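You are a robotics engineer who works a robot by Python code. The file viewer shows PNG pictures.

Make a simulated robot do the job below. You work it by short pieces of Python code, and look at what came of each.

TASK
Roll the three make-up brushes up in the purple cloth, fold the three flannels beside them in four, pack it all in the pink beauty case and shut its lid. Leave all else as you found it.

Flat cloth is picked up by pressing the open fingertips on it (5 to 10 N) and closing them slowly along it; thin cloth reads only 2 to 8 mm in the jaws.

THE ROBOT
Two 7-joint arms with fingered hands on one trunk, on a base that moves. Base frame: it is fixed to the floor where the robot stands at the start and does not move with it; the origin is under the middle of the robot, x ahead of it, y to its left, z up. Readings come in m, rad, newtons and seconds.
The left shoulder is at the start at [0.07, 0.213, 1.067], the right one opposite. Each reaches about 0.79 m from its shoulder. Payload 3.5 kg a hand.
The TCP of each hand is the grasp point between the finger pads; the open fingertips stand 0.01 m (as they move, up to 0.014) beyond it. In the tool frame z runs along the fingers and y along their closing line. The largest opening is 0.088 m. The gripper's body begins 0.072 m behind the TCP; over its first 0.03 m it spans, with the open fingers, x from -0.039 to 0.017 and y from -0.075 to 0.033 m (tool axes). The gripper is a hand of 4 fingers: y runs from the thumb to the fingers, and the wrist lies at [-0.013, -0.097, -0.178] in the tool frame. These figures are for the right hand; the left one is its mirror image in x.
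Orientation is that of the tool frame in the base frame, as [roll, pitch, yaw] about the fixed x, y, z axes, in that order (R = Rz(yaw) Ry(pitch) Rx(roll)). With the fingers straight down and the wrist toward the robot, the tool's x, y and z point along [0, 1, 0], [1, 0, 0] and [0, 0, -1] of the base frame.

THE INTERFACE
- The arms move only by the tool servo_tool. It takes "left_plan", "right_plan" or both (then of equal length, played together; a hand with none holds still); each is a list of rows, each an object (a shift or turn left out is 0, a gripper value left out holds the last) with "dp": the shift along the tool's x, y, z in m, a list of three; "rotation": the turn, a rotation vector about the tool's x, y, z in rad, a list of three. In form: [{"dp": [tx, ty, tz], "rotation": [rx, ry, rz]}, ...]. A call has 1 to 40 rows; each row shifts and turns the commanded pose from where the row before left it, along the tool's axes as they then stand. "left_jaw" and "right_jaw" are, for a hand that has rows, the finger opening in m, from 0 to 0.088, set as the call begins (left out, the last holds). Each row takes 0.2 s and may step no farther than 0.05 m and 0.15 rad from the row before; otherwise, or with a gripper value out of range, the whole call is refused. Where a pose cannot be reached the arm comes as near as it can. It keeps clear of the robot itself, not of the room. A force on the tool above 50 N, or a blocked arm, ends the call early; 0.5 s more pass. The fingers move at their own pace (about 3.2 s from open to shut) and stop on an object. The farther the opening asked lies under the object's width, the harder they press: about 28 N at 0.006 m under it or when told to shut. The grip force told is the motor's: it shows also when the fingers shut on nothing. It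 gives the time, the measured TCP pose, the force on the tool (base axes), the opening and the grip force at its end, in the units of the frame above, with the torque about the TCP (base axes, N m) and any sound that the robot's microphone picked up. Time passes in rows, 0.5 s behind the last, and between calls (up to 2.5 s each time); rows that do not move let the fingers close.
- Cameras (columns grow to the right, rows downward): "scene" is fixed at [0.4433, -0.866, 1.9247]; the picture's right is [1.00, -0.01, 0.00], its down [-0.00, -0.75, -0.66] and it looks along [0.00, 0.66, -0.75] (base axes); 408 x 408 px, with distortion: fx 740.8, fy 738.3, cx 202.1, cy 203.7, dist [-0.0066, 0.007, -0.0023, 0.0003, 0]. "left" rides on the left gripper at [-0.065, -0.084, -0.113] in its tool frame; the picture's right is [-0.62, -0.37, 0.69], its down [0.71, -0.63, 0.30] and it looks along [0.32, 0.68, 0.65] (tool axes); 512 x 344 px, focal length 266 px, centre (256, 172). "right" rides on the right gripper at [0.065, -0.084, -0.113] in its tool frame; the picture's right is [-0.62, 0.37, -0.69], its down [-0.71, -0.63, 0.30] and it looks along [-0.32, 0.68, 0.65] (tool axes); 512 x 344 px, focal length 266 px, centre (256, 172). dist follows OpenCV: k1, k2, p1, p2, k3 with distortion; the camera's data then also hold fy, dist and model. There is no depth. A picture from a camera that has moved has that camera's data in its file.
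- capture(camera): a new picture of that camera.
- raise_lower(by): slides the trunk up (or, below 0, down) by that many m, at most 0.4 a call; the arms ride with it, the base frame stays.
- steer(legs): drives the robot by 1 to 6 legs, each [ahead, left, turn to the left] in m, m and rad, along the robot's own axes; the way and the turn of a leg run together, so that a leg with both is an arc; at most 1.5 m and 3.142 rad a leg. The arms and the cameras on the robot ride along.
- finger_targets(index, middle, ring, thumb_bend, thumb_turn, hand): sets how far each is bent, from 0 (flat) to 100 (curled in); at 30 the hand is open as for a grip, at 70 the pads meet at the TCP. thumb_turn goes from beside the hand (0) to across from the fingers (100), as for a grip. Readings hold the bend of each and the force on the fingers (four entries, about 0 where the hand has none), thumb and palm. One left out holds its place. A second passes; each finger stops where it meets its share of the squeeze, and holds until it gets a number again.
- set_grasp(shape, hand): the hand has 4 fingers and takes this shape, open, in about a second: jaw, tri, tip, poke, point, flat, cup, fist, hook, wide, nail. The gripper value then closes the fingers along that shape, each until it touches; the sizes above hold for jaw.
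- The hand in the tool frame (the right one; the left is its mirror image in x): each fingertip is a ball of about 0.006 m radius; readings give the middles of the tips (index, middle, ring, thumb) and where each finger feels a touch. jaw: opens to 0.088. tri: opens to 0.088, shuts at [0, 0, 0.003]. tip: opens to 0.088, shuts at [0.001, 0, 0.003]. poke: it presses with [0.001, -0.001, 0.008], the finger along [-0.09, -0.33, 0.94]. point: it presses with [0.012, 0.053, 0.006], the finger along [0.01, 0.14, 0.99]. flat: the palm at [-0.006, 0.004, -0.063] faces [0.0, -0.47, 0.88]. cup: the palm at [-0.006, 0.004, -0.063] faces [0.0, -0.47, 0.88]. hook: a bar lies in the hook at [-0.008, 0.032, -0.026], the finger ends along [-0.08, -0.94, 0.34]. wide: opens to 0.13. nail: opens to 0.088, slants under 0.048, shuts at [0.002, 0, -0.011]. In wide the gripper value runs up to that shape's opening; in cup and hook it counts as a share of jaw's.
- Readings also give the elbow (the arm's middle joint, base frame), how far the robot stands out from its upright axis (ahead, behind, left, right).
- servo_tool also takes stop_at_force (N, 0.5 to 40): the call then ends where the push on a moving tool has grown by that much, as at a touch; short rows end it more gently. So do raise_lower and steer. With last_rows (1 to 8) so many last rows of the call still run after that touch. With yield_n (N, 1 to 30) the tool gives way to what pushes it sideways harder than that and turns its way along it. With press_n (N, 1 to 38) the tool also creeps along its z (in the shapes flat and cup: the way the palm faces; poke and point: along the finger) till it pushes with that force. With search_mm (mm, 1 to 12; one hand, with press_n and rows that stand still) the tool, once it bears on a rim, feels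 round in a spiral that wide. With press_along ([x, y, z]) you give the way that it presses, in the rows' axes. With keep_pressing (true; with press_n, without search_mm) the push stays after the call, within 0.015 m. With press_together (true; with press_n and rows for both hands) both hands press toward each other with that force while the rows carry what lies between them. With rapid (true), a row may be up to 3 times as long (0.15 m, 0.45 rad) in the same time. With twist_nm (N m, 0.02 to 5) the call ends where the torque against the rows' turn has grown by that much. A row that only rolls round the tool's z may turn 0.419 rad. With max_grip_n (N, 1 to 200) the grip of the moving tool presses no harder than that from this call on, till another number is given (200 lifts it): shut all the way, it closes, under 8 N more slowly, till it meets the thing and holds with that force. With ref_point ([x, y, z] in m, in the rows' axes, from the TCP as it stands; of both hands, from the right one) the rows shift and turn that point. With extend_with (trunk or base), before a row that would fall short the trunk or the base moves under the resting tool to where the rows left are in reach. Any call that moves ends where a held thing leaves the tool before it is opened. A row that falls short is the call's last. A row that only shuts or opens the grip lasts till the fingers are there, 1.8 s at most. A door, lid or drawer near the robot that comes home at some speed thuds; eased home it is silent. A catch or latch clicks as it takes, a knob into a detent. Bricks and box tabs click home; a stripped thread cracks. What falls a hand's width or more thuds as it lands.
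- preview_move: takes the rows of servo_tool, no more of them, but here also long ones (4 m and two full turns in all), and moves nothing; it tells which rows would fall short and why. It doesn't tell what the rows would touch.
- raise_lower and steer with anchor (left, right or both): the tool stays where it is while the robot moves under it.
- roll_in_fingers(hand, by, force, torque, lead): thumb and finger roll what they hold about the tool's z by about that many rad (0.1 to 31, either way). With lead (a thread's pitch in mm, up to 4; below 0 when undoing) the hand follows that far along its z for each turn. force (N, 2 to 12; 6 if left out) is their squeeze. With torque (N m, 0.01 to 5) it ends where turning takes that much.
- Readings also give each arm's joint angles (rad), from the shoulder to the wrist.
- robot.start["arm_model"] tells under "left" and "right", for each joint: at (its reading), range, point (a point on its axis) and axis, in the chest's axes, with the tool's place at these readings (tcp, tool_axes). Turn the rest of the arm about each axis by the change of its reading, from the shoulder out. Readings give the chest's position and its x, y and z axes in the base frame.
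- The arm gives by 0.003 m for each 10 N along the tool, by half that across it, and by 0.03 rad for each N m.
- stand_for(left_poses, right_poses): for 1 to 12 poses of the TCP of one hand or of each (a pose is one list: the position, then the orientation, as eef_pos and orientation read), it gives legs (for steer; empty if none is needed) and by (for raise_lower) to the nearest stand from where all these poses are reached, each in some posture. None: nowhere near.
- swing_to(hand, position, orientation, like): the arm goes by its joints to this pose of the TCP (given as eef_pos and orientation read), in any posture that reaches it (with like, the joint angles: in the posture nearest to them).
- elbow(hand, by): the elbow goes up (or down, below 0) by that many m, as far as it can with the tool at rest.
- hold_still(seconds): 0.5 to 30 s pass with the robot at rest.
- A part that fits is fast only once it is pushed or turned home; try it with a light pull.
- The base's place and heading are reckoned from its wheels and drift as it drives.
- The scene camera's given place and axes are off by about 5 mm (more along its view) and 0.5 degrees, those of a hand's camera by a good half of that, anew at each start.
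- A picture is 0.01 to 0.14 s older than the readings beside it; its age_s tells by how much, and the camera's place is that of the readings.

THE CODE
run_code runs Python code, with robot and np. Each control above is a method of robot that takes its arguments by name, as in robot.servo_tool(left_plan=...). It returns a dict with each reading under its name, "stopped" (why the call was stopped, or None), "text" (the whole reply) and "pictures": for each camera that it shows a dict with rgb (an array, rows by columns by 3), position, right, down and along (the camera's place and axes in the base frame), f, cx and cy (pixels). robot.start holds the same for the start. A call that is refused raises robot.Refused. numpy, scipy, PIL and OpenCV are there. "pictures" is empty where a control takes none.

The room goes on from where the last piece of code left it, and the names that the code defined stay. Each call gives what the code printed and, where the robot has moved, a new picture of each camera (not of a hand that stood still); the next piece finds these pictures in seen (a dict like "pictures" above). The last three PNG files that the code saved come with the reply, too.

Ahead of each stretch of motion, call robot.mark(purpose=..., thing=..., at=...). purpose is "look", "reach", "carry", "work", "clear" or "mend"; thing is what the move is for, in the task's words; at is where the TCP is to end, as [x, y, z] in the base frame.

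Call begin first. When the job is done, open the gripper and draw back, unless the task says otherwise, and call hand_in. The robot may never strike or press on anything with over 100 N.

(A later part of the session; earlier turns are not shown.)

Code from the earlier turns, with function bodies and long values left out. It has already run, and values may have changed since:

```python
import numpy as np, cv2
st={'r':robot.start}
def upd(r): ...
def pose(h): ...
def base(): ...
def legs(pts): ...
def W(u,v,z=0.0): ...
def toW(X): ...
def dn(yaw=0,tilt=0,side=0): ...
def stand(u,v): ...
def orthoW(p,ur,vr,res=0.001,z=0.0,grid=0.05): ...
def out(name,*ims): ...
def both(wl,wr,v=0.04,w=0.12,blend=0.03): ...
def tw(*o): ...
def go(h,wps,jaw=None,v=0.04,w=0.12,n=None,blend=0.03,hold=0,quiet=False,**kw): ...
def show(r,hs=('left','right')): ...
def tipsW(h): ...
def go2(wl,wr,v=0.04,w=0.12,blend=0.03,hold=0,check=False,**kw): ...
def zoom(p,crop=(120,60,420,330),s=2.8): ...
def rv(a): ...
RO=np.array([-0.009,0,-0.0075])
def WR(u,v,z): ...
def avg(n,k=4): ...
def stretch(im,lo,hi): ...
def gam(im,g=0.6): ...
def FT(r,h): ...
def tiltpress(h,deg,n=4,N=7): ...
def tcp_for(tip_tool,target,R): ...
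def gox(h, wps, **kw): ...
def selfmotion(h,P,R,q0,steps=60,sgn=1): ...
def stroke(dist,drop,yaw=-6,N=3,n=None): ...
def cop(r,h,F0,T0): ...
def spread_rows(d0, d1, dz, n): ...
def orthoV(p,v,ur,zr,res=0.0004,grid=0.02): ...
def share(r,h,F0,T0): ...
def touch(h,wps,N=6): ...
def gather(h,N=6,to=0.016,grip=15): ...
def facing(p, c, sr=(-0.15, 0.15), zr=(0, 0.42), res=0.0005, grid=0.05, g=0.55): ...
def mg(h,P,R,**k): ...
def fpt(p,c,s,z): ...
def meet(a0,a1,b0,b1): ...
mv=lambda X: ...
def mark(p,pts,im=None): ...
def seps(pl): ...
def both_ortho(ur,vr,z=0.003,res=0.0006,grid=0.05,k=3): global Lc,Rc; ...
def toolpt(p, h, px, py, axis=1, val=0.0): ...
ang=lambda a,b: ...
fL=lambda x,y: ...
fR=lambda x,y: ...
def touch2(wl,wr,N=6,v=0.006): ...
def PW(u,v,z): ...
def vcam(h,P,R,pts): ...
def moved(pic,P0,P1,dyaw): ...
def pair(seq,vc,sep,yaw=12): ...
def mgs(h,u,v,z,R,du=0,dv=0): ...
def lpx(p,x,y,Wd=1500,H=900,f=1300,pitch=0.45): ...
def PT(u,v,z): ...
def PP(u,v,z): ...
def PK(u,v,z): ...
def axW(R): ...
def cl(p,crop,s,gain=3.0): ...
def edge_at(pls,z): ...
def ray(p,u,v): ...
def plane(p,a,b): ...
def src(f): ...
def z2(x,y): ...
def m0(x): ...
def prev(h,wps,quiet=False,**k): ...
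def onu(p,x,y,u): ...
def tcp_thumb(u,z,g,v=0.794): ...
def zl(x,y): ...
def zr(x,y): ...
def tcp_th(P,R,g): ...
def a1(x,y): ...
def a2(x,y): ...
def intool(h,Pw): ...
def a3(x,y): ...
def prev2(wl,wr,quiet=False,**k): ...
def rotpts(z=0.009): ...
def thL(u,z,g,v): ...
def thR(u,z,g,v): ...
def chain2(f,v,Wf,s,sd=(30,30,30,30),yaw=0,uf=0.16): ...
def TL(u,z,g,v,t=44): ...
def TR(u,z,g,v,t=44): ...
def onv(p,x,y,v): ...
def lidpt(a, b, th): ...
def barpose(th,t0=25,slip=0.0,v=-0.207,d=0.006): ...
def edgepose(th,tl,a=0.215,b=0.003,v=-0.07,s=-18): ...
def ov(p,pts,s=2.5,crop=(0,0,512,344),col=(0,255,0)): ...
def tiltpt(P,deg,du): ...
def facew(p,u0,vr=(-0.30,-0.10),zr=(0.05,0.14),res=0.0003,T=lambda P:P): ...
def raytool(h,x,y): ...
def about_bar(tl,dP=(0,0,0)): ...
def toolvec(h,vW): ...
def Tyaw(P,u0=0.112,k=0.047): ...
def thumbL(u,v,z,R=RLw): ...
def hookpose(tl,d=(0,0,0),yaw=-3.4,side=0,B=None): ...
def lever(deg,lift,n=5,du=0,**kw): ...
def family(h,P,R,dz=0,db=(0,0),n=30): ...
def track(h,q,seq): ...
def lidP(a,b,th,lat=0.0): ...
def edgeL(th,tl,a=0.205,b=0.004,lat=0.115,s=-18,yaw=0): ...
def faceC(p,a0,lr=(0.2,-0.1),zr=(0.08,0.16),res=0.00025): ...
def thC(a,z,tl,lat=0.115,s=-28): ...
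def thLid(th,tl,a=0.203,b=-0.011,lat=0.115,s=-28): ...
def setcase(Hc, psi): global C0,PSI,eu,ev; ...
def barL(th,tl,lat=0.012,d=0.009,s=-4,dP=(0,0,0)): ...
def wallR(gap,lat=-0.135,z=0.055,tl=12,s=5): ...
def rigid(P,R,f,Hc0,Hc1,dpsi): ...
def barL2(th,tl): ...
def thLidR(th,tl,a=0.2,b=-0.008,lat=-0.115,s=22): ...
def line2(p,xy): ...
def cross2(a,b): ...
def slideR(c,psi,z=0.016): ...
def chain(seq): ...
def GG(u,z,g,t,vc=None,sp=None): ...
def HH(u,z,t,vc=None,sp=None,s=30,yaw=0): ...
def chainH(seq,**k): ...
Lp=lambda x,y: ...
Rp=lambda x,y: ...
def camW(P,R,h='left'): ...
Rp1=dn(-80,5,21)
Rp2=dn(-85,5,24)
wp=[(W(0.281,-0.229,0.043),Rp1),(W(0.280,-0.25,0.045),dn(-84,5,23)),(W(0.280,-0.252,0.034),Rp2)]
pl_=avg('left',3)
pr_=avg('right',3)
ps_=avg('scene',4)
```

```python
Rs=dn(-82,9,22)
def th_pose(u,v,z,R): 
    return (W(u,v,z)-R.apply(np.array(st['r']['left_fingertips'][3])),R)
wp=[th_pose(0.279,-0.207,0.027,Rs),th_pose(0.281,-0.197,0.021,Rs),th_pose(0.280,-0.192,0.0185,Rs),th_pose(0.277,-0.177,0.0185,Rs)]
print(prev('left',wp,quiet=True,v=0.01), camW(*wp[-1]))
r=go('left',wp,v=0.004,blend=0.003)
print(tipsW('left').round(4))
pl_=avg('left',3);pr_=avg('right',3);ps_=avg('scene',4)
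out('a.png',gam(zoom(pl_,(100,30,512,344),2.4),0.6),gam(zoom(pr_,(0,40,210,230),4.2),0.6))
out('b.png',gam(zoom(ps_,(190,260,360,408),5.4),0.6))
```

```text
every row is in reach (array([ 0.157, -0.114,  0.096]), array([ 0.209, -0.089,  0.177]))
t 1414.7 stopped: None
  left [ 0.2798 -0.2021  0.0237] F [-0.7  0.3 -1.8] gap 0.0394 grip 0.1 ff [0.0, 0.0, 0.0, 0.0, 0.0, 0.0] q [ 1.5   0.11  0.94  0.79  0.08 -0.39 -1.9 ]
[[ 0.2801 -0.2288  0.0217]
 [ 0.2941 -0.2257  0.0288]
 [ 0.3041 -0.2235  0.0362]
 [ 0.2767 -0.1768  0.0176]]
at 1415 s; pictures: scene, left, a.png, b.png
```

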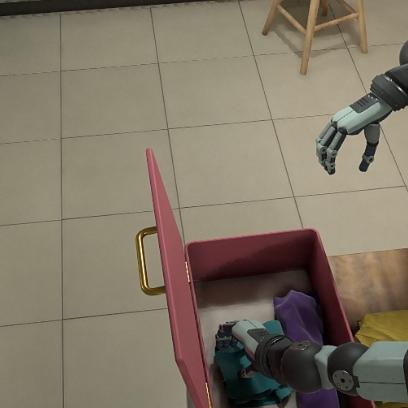

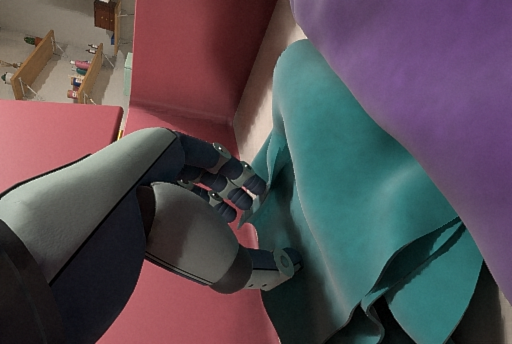

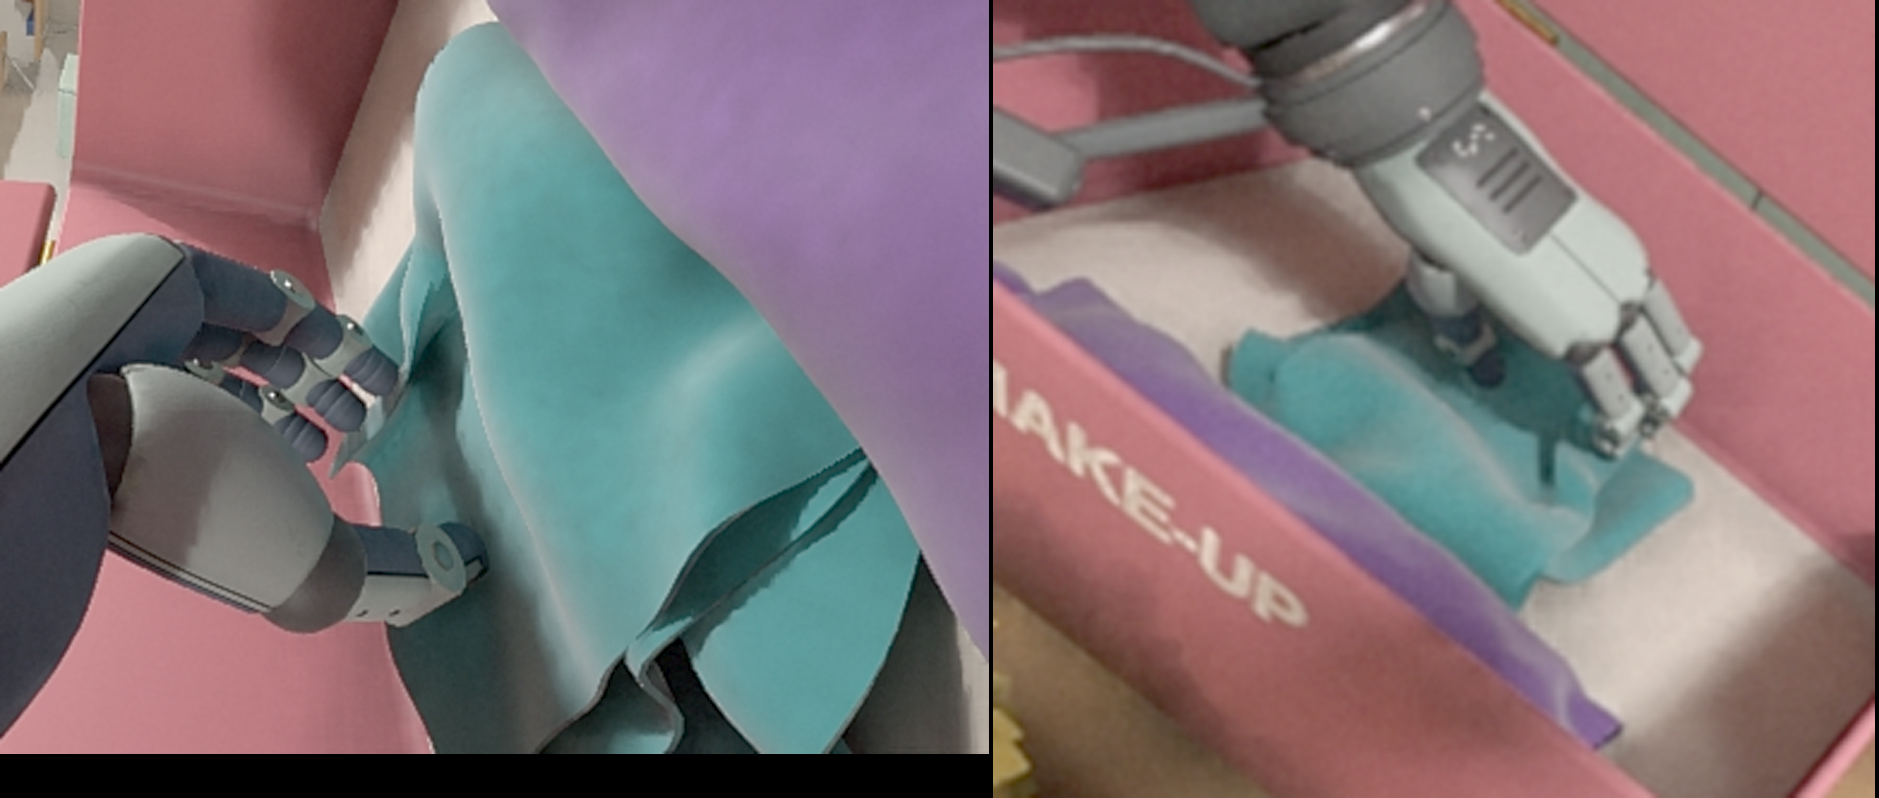

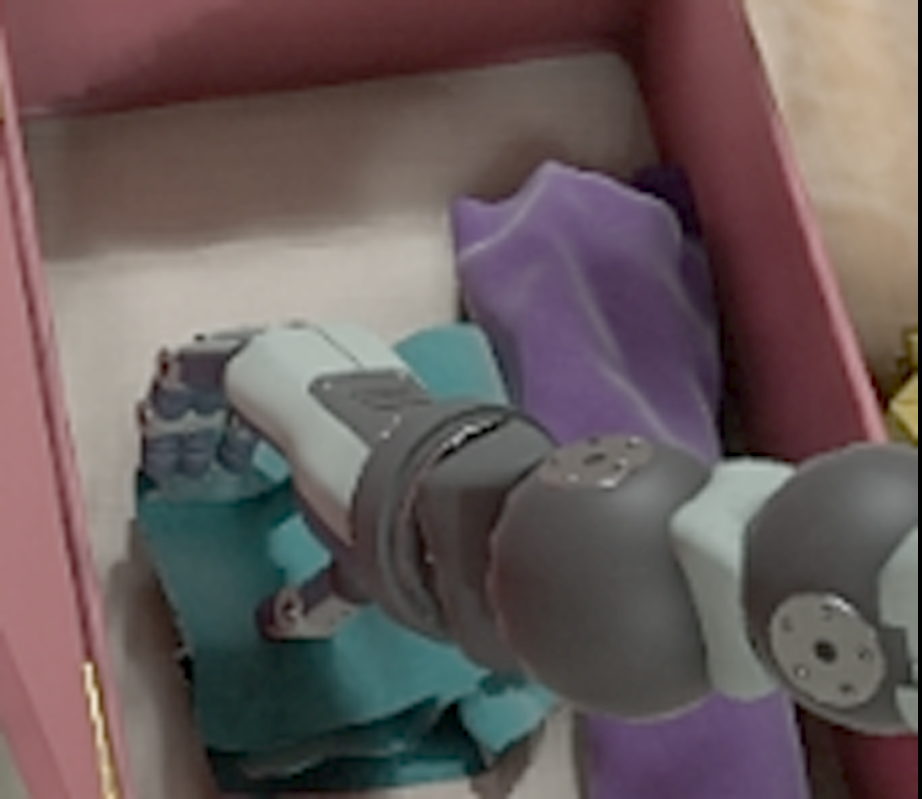

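```python
p0,R0=pose('left');w0=toW(p0)
wp=[(W(w0[0],w0[1]-0.003,0.045),R0),(W(w0[0]-0.004,w0[1],0.10),dn(-76,6,20)),(W(0.235,-0.17,0.17),dn(-35,0,9)),(W(0.18,-0.13,0.20),dn(0,-3,0))]
robot.mark(purpose='clear',thing='teal flannel',at=list(wp[-1][0]))
r=go('left',wp,v=0.03,w=0.11,blend=0.012)
pl_=avg('left',4);pr_=avg('right',4);ps_=avg('scene',6)
out('b.png',gam(zoom(pr_,(0,50,260,260),3.8),0.6),gam(zoom(ps_,(190,260,360,408),5.4),0.6))
out('a.png',gam(orthoW(pl_,(0.1,0.36),(-0.38,-0.02),0.0003,0.027),0.6))
```

```text
t 1419.1 stopped: None
  left [ 0.1795 -0.1298  0.2005] F [-0.7  0.4 -1.8] gap 0.0394 grip 0.1 ff [0.0, 0.0, 0.1, 0.0, 0.0, 0.0] q [ 2.03  0.27  1.25  1.54  1.2   0.12 -0.3 ]
at 1419 s; pictures: scene, left, b.png, a.png
```

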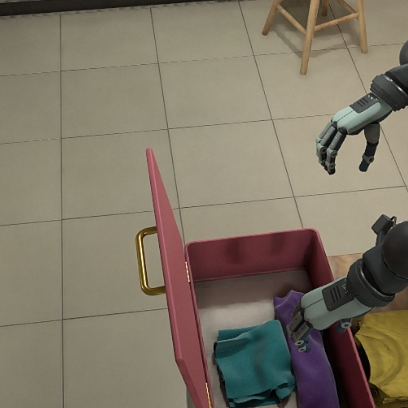

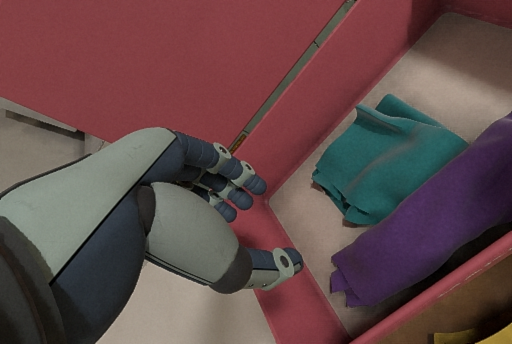

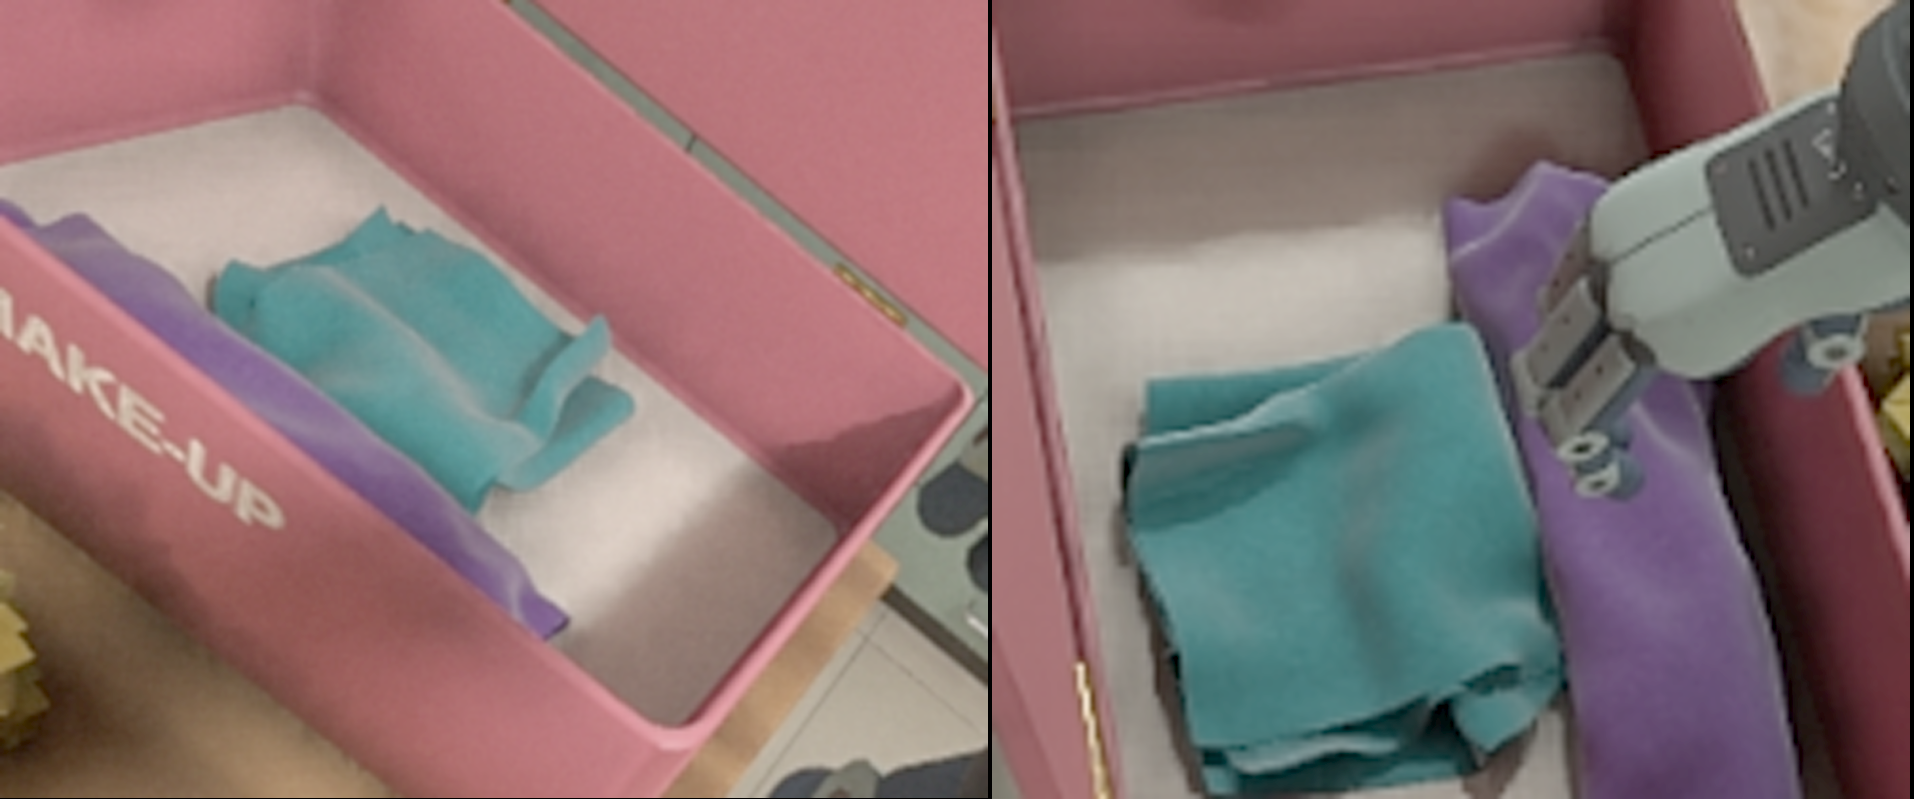

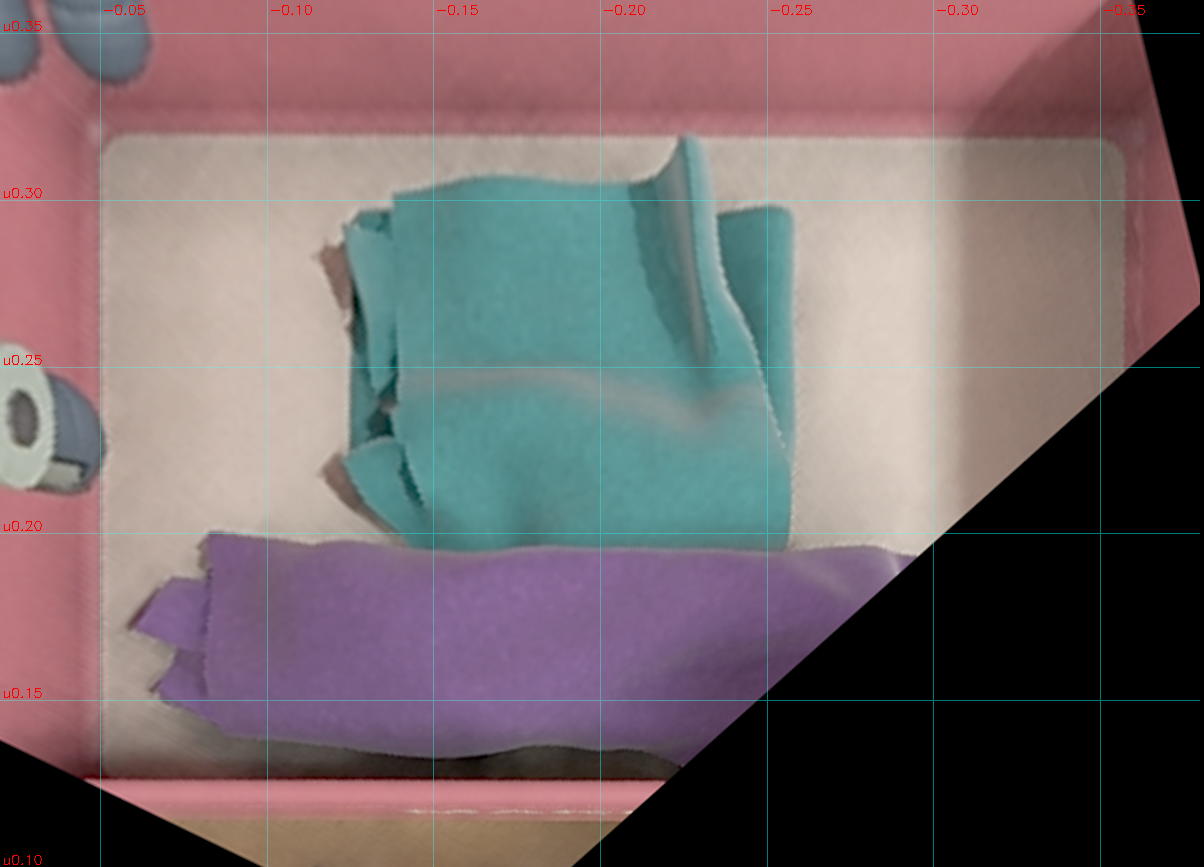

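```python
robot.mark(purpose='reach',thing='black flannel',at=list(W(0.14,0.70,0.28)))
r=upd(robot.raise_lower(by=0.08))
r=upd(robot.steer(legs=legs([stand(-0.43,0.10),stand(-0.43,0.645)])))
show(r); b=base(); print(toW([b[0],b[1],0]),np.degrees(b[2])+360, r['trunk travel left (down, up)'])
pl_=avg('left',8);pr_=avg('right',8)
out('a.png',gam(orthoW(pl_,(-0.03,0.27),(0.5,0.96),0.0005,0.015),0.45),gam(orthoW(pr_,(-0.03,0.27),(0.5,0.96),0.0005,0.015),0.45))
```

```text
t 1425.6 stopped: None
  left [0.143  0.7043 0.2802] F [-0.9  0.2 -1.8] gap 0.0394 grip 0.0 ff [0.0, 0.0, 0.0, 0.0, 0.0, 0.0] q [ 2.03  0.27  1.25  1.54  1.2   0.12 -0.3 ]
  right [0.0343 0.4424 0.3114] F [0.8 0.6 0.7] gap 0.0451 grip 0.1 ff [0.0, 0.1, 0.0, 0.0, 0.0, 0.0] q [ 1.47  1.27  2.08  2.32  1.18  0.25 -0.58]
[-0.4303  0.6538 -0.843 ] 187.3105205475699 [-0.837, 0.003]
at 1426 s; pictures: scene, right, left, a.png
```

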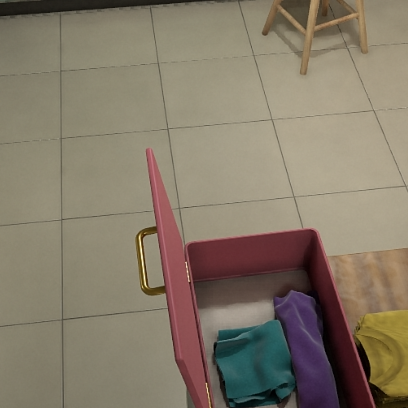

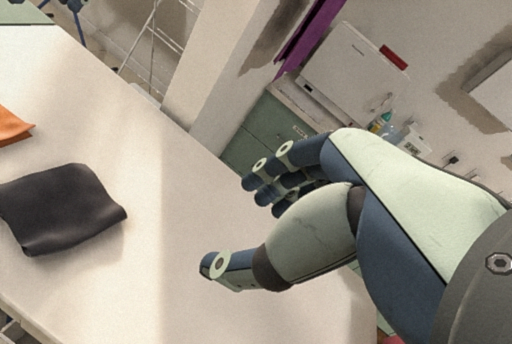

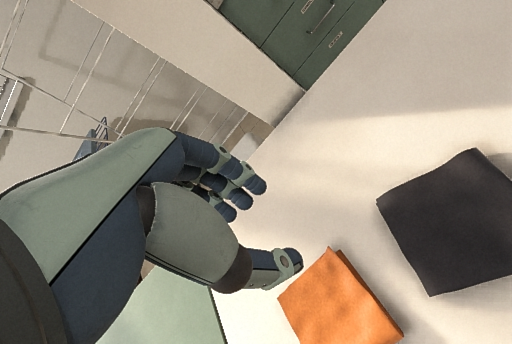

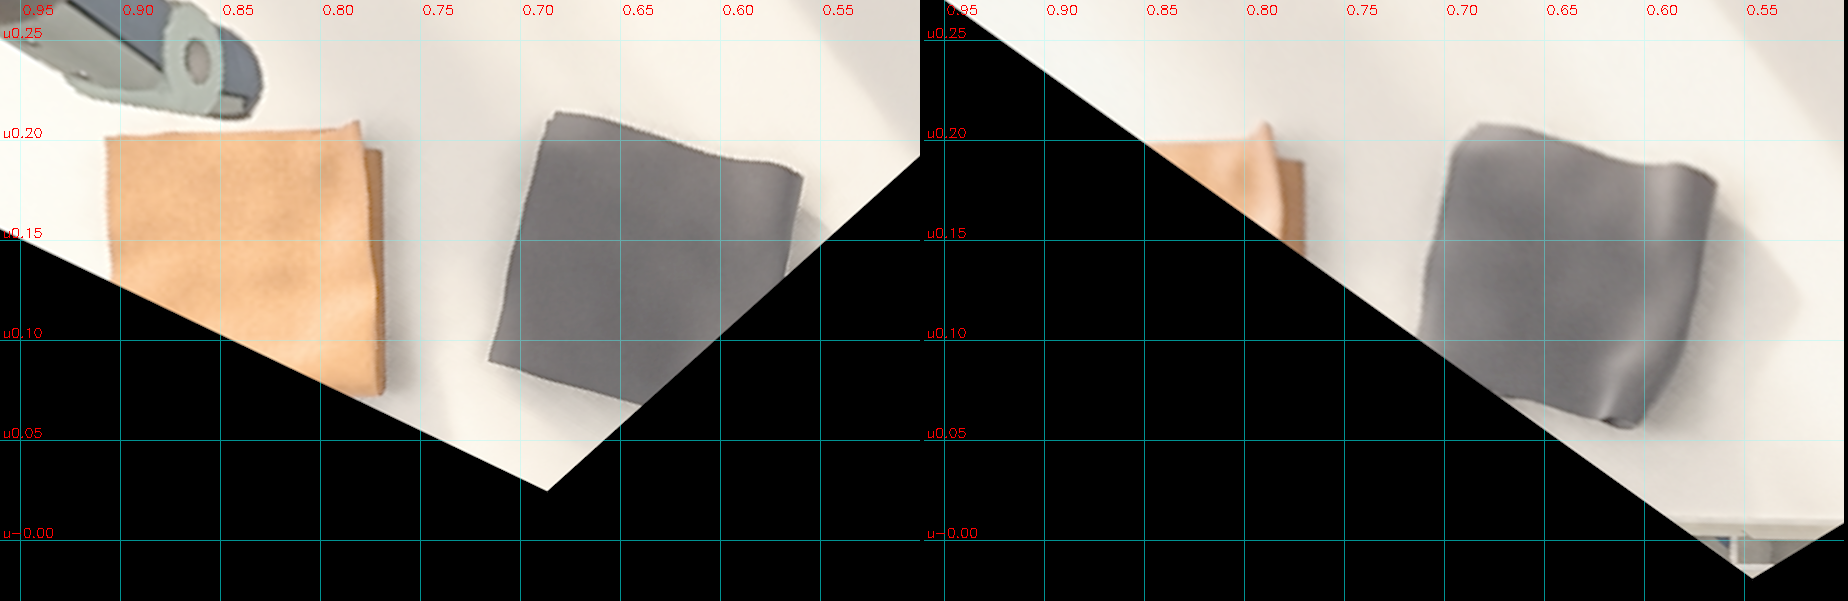

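```python
wp=[(W(0.125,0.665,0.16),dn(-10,0,0)),(W(0.12,0.642,0.075),dn(-15,0,0))]
print(prev('left',wp+[(W(0.12,0.642,0.01),dn(-15,0,0)),(W(0.025,0.65,0.01),dn(0,0,0))],quiet=True))
robot.mark(purpose='reach',thing='black flannel',at=list(W(0.12,0.642,0.012)))
r=go('left',wp,jaw=0.0,max_grip_n=8,v=0.03)
pl_=avg('left',8);pr_=avg('right',8)
out('a.png',gam(zoom(pl_,(230,100,512,344),3.6),0.4),gam(zoom(pr_,(0,140,160,280),5.5),0.4))
```

```text
every row is in reach
t 1427.9 stopped: None
  left [0.1193 0.6433 0.0745] F [-0.7  0.2 -1.7] gap 0.0 grip 2.3 ff [0.0, 0.0, 0.1, 0.0, 0.1, 0.0] q [ 1.63  0.14  1.01  1.5   0.72  0.48 -0.52]
at 1428 s; pictures: scene, left, a.png
```

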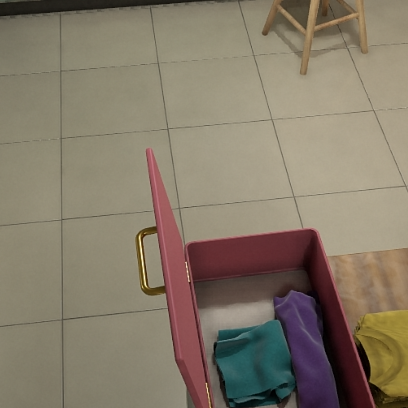

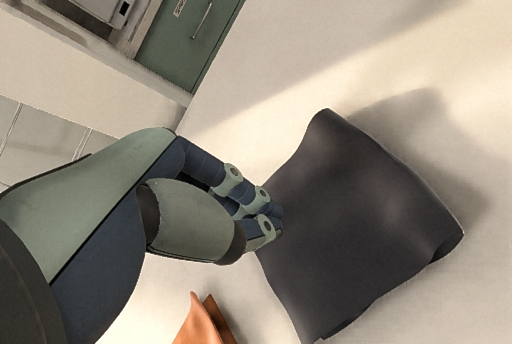

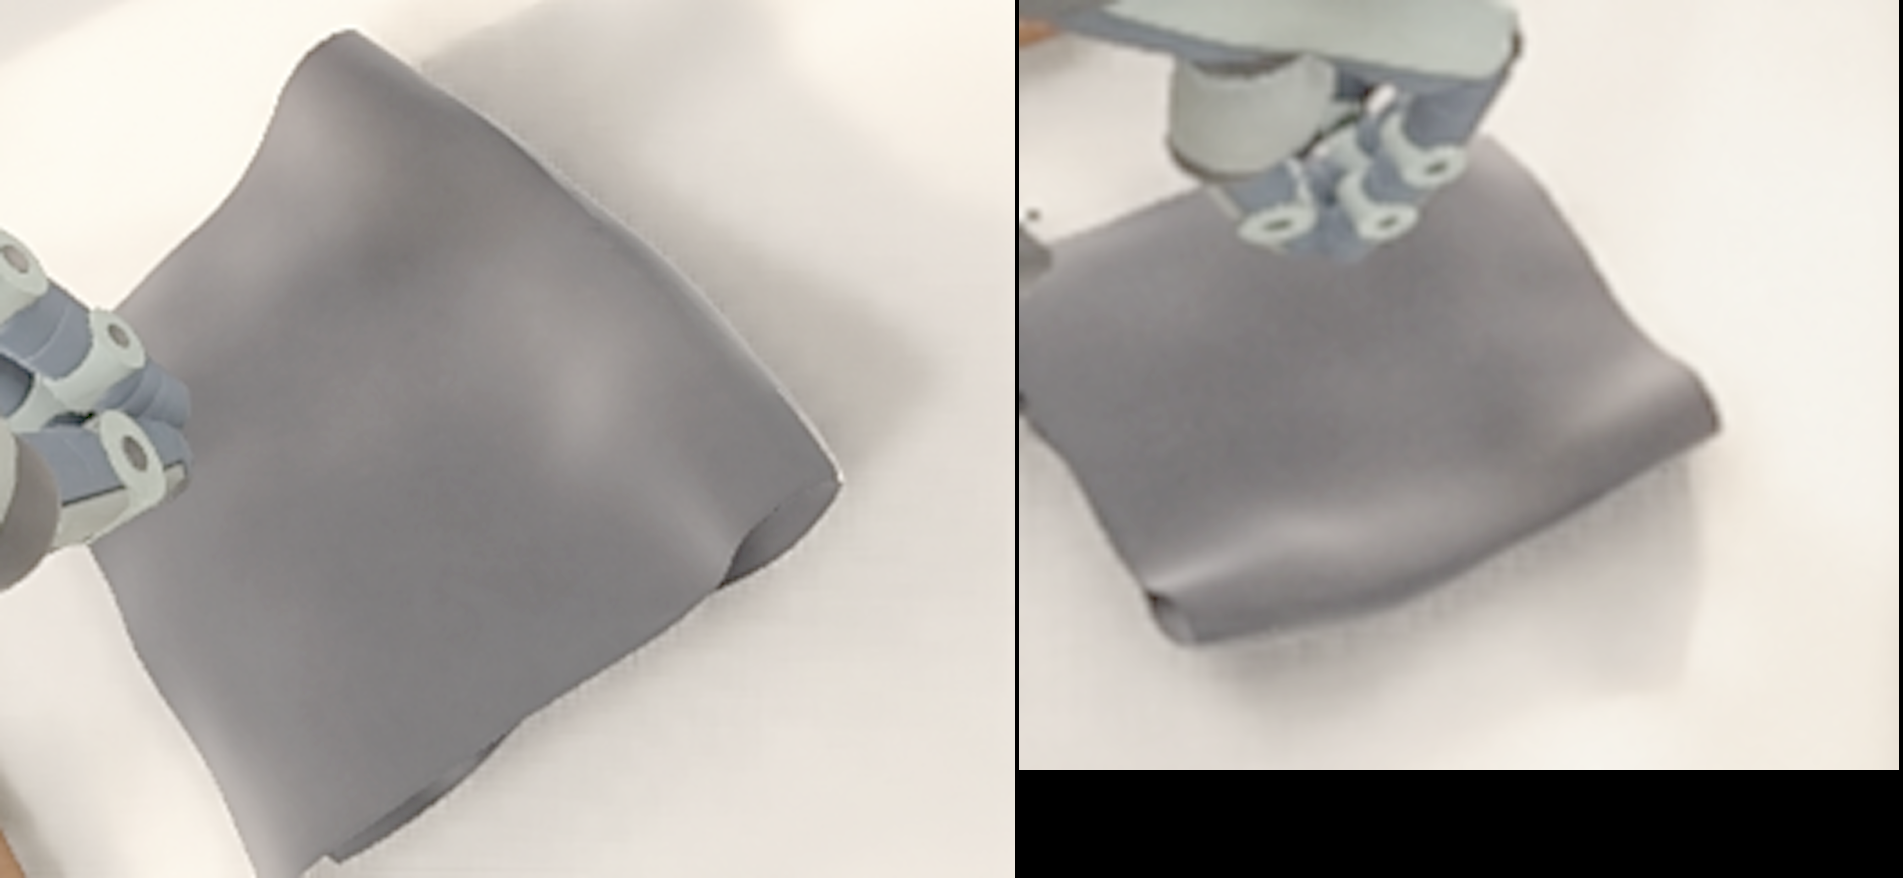

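```python
Rb=dn(-15.4,0,0)
r=go('left',[(W(0.119,0.637,0.045),Rb),(W(0.119,0.637,0.028),Rb)],v=0.02,blend=0.01,quiet=True)
r=go('left',[(W(0.119,0.637,0.004),Rb)],v=0.005,stop_at_force=2.0)
z0=toW(pose('left')[0])[2]
robot.mark(purpose='carry',thing='black flannel',at=list(W(0.029,0.648,z0)))
r=go('left',[(W(0.06,0.645,z0),dn(-2,0,0)),(W(0.029,0.648,z0),dn(0,0,0))],v=0.007,press_n=3)
pl_=avg('left',6);pr_=avg('right',6)
out('a.png',gam(orthoW(pl_,(-0.06,0.2),(0.53,0.8),0.0003,0.01),0.45),gam(orthoW(pr_,(-0.06,0.2),(0.53,0.8),0.0003,0.01),0.45))
```

```text
t 1431.2 stopped: stopped in row 7 (left hand): the force on the tool changed by as much as was asked; the commanded pose now lies on the row's line, as far along as the tool got
  left [0.1191 0.6365 0.0114] F [-1.   0.1 -0.4] gap 0.0 grip 8.1 ff [0.0, 0.0, 0.1, 0.1, 0.1, 0.0] q [ 1.48  0.08  0.94  1.34  0.56  0.5  -0.62]
t 1434.6 stopped: None
  left [0.0298 0.6472 0.0108] F [0.7 0.5 2.5] gap 0.0 grip 8.7 ff [0.1, 0.0, 0.0, 0.0, 0.0, 0.0] q [ 1.41  0.06  1.08  1.62  1.06  0.84 -0.02]
at 1435 s; pictures: scene, left, a.png
```

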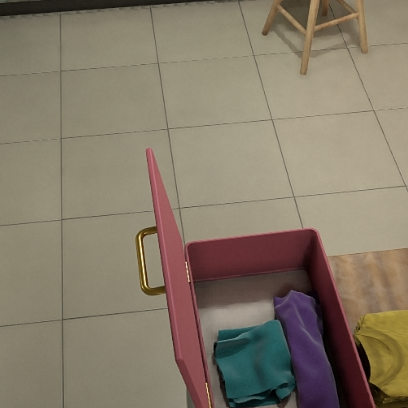

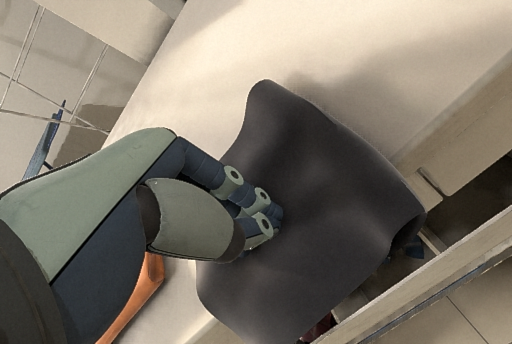

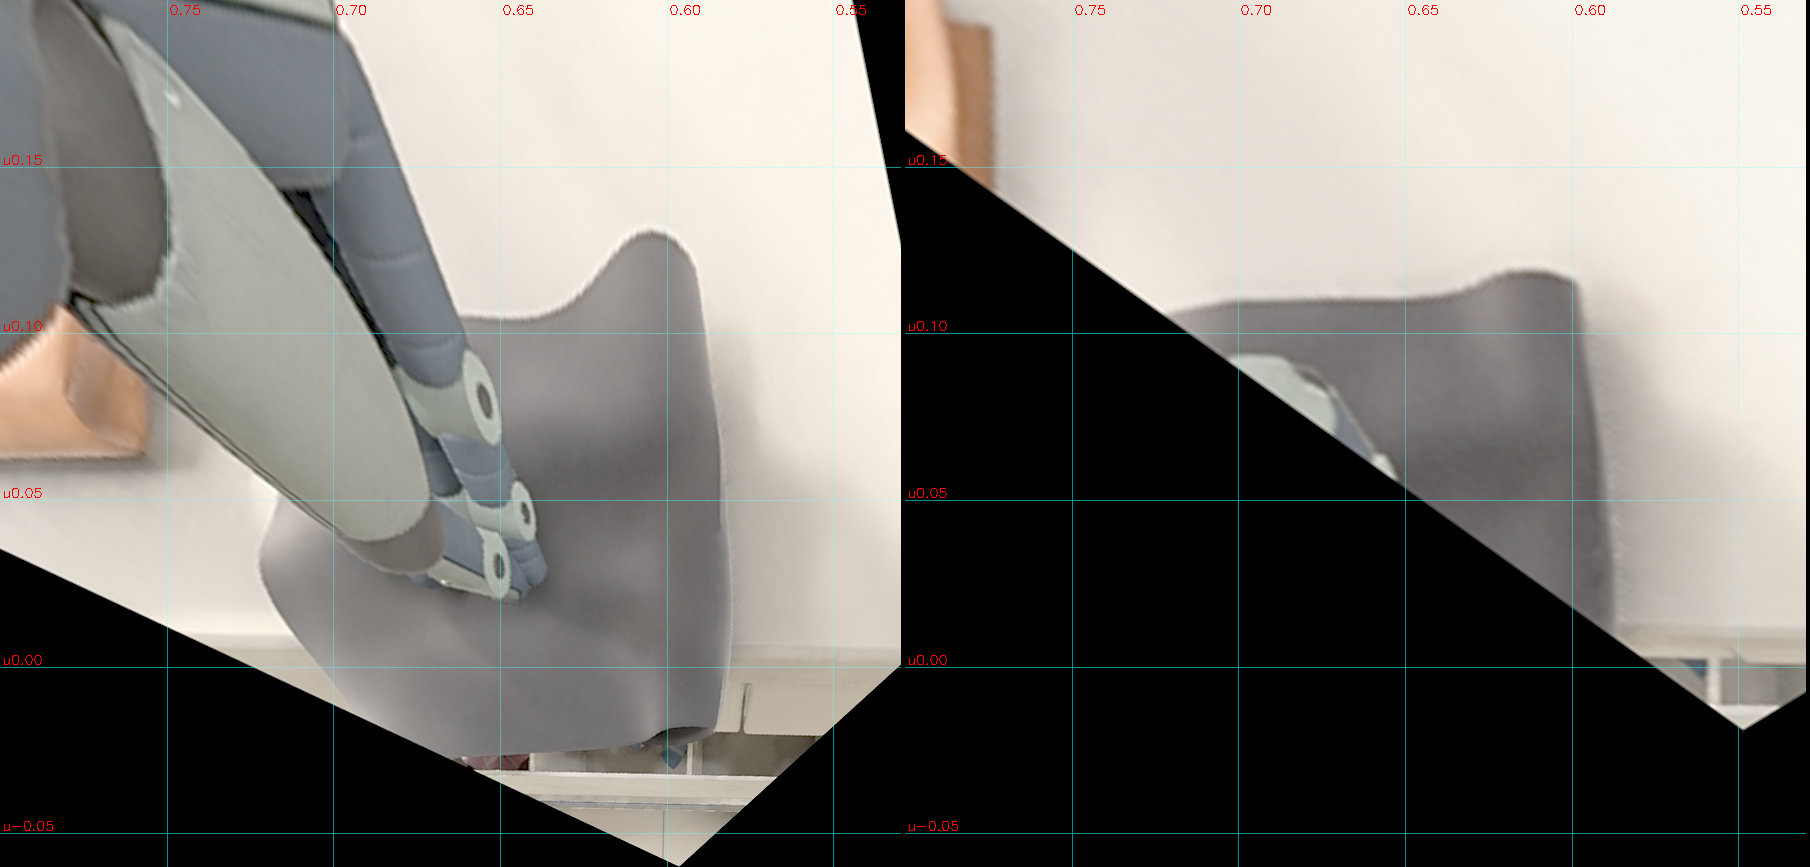

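```python
VC=0.641;SP=0.072;DU=0.004
def chain(seq):
    L=[];R_=[]
    for a in seq:
        l,rr=GG(a[0]+DU,*a[1:]);L.append(l);R_.append(rr)
    return L,R_
inL=[(W(0.028,0.65,0.055),dn(0,0,-4)),(W(0.0,VC+0.04,0.085),dn(0,-2,-22)),(W(-0.04,VC+0.075,0.085),dn(0,-3,-35)),(W(-0.03,VC+0.06,0.07),dn(0,30,-35))]
inR=[(WR(-0.01,VC-0.14,0.2),dn(0,2,30)),(WR(-0.04,VC-0.08,0.085),dn(0,-3,35)),(WR(-0.03,VC-0.06,0.07),dn(0,30,35))]
L,R_=chain([(-0.068,-0.02,0.088,44),(-0.055,-0.043,0.088,60),(-0.04,-0.047,0.088,65)])
L2,R2=chain([(-0.005,-0.048,0.088,65),(-0.013,-0.024,0.088,62),(-0.012,-0.003,0.088,52)])
print(seps(both(inL+L,inR+R_)))
t=prev2(inL+L+L2,inR+R_+R2,v=0.05,w=0.14)
if 'every row' in t:
    robot.mark(purpose='reach',thing='black flannel',at=list(L[-1][0]))
    r=go('left',inL[:1],v=0.02,quiet=True)
    r=go2(inL[1:]+L,inR+R_,check=True,left_jaw=0.088,right_jaw=0.088)
    print(tipsW('left').round(4));print(tipsW('right').round(4)-RO)
    pl_=avg('left',4);pr_=avg('right',4)
    out('a.png',gam(zoom(pl_,(100,80,512,344),2.3),0.5),gam(zoom(pr_,(0,80,412,344),2.3),0.5))
```

```text
[0.341 0.293 0.256 0.225 0.2   0.184 0.17  0.153 0.144 0.138 0.131 0.124 0.111 0.092 0.076 0.072 0.072 0.072 0.072]
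every row is in reach
t 1440.9 stopped: None
  left [-0.0138  0.6771 -0.0009] F [-0.4  0.8 -2.7] gap 0.0829 grip 0.0 ff [0.0, 0.1, 0.1, 0.1, 0.0, 0.0] q [ 0.25  0.29  1.48  1.04 -1.39 -0.26 -2.02]
  right [-0.0242  0.606  -0.0091] F [0.4 0.7 1. ] gap 0.0869 grip 0.2 ff [0.0, 0.0, 0.0, 0.1, 0.0, 0.1] q [ 0.14  0.33  1.68  1.08 -1.28 -0.44 -2.08]
[[ 0.0065  0.6719  0.0441]
 [ 0.0139  0.6828  0.0412]
 [ 0.018   0.697   0.0396]
 [-0.0347  0.6762 -0.0474]]
[[ 0.0049  0.6118  0.0414]
 [ 0.0128  0.5996  0.0395]
 [ 0.0165  0.5866  0.038 ]
 [-0.036   0.6058 -0.0474]]
at 1441 s; pictures: scene, right, left, a.png
```

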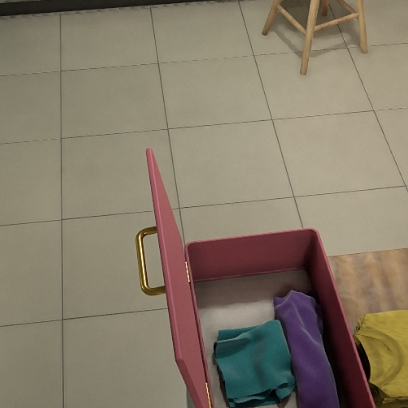

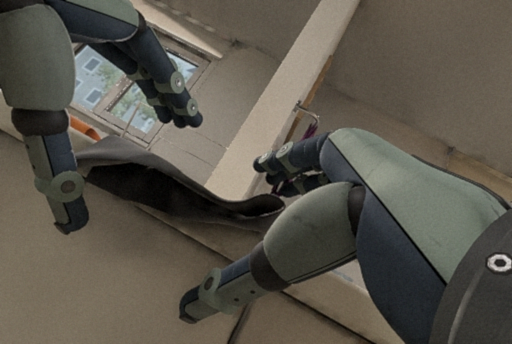

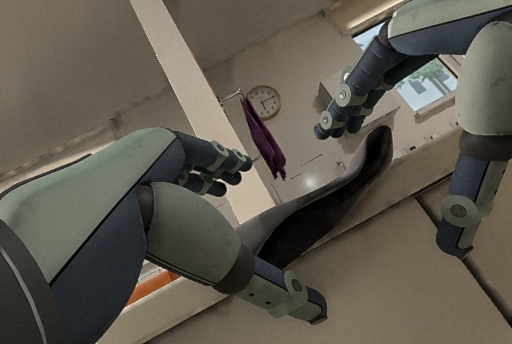

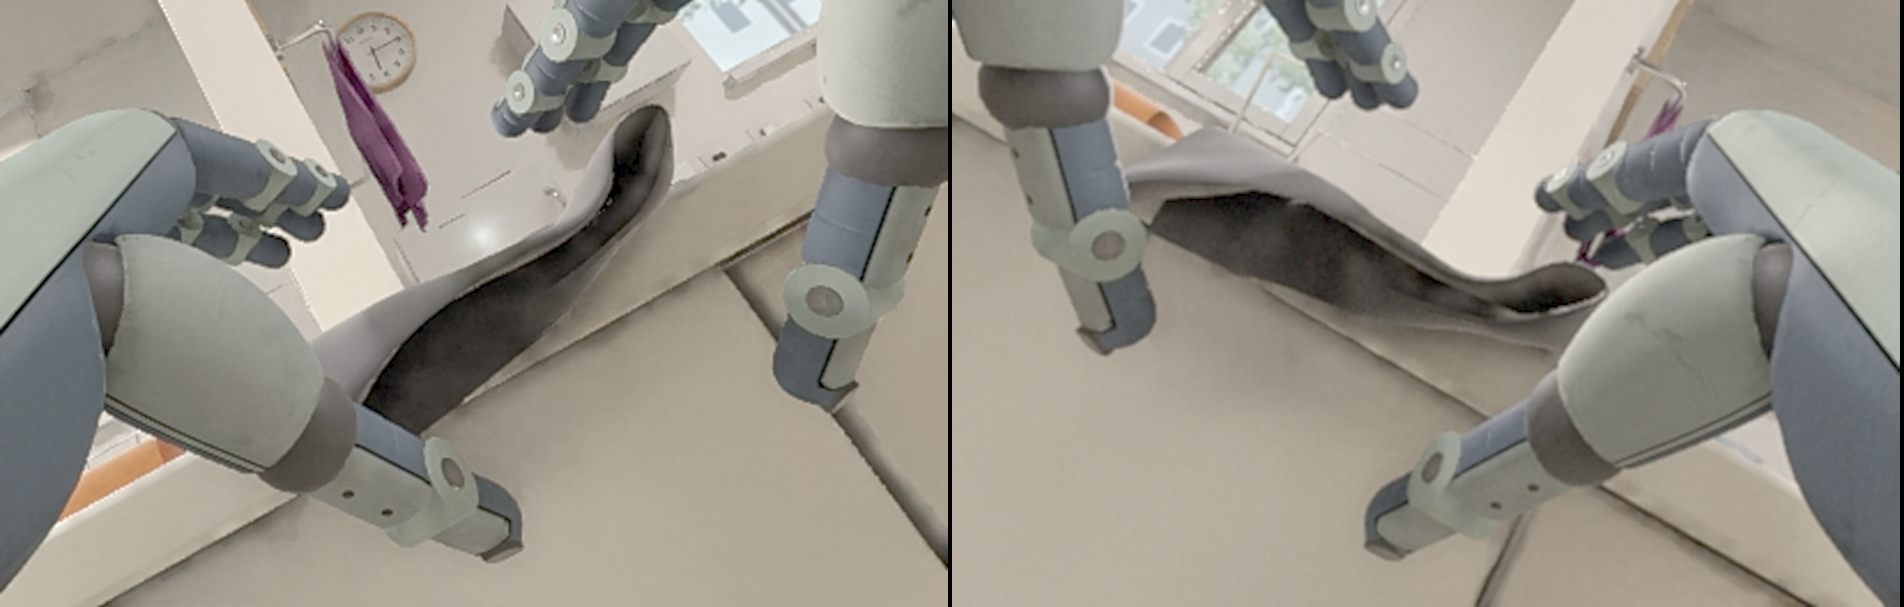

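```python
def curve3(Lpts,Rpts,fl,fr):
    Rd=np.concatenate([np.linspace(Rpts[i],Rpts[i+1],40) for i in range(len(Rpts)-1)])
    for a in Lpts:
        best=min((( tw(fl(*a),fr(*b)),b) for b in Rd),key=lambda x:x[0][1][0])
        print(a,best[1].round(),best[0][0].round(4),best[0][1])
fl=lambda x,y:(pl_,100+(x+0.5)/2.3-0.5,80+(y+0.5)/2.3-0.5)
fr=lambda x,y:(pr_,(x-952+0.5)/2.3-0.5,80+(y+0.5)/2.3-0.5)
print(toW(pl_['position']),toW(pr_['position']))
for u in [-0.015,-0.005,0.005]:
    print(u,'R corner',onu(*fr(1150,228),u),'R mid',onu(*fr(1260,280),u),onu(*fr(1350,310),u),'| L',onu(*fl(425,432),u),onu(*fl(480,385),u),onu(*fl(535,338),u), '| top left', onu(*fr(1130,190),u))
```

```text
[-0.1677  0.677  -0.0222] [-0.1691  0.6059 -0.0224]
-0.015 R corner [-0.015   0.6952 -0.0231] R mid [-0.015   0.6651 -0.0213] [-0.015   0.6423 -0.0172] | L [-0.015   0.6813 -0.028 ] [-0.015   0.6646 -0.0247] [-0.015   0.6475 -0.0213] | top left [-0.015   0.7053 -0.0175]
-0.005 R corner [-0.005   0.701  -0.0231] R mid [-0.005   0.6689 -0.0212] [-0.005   0.6447 -0.0169] | L [-0.005   0.6816 -0.0284] [-0.005   0.6638 -0.0249] [-0.005   0.6456 -0.0213] | top left [-0.005   0.7118 -0.0172]
0.005 R corner [ 0.005   0.7068 -0.0232] R mid [ 0.005   0.6728 -0.0211] [ 0.005   0.6471 -0.0166] | L [ 0.005   0.6819 -0.0288] [ 0.005  0.663 -0.025] [ 0.005   0.6437 -0.0212] | top left [ 0.005   0.7182 -0.0169]
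at 1441 s; pictures: none, as the robot has not moved
```

```python
L,R_=chain([(-0.02,-0.048,0.088,65),(0.001,-0.048,0.088,65),(-0.005,-0.037,0.088,65),(-0.011,-0.024,0.088,62),(-0.013,-0.011,0.088,57),(-0.012,-0.002,0.088,52)])
robot.mark(purpose='reach',thing='black flannel',at=list(L[-1][0]))
r=go2(L,R_,v=0.006,w=0.06,blend=0.004,stop_at_force=6)
print(tipsW('left').round(4));print(tipsW('right').round(4)-RO)
pl_=avg('left',4);pr_=avg('right',4)
out('a.png',gam(zoom(pl_,(100,80,512,344),2.3),0.5),gam(zoom(pr_,(0,80,412,344),2.3),0.5))
```

```text
t 1444.9 stopped: None
  left [0.0217 0.6759 0.038 ] F [-0.4  0.9 -2.4] gap 0.0829 grip 0.1 ff [0.1, 0.0, 0.1, 0.0, 0.0, 0.1] q [ 0.36  0.51  1.54  1.55 -1.09  0.04 -2.2 ]
  right [0.0147 0.604  0.0296] F [0.2 1.1 0.8] gap 0.0869 grip 0.0 ff [0.0, 0.1, 0.0, 0.1, 0.1, 0.1] q [ 0.29  0.56  1.63  1.56 -1.04 -0.04 -2.19]
[[ 0.0513  0.6706  0.0774]
 [ 0.058   0.6814  0.073 ]
 [ 0.0617  0.6956  0.0705]
 [-0.009   0.6752 -0.0028]]
[[ 0.0531  0.6096  0.0745]
 [ 0.0604  0.5975  0.0708]
 [ 0.0638  0.5846  0.0683]
 [-0.0069  0.604  -0.0028]]
at 1445 s; pictures: scene, right, left, a.png
```

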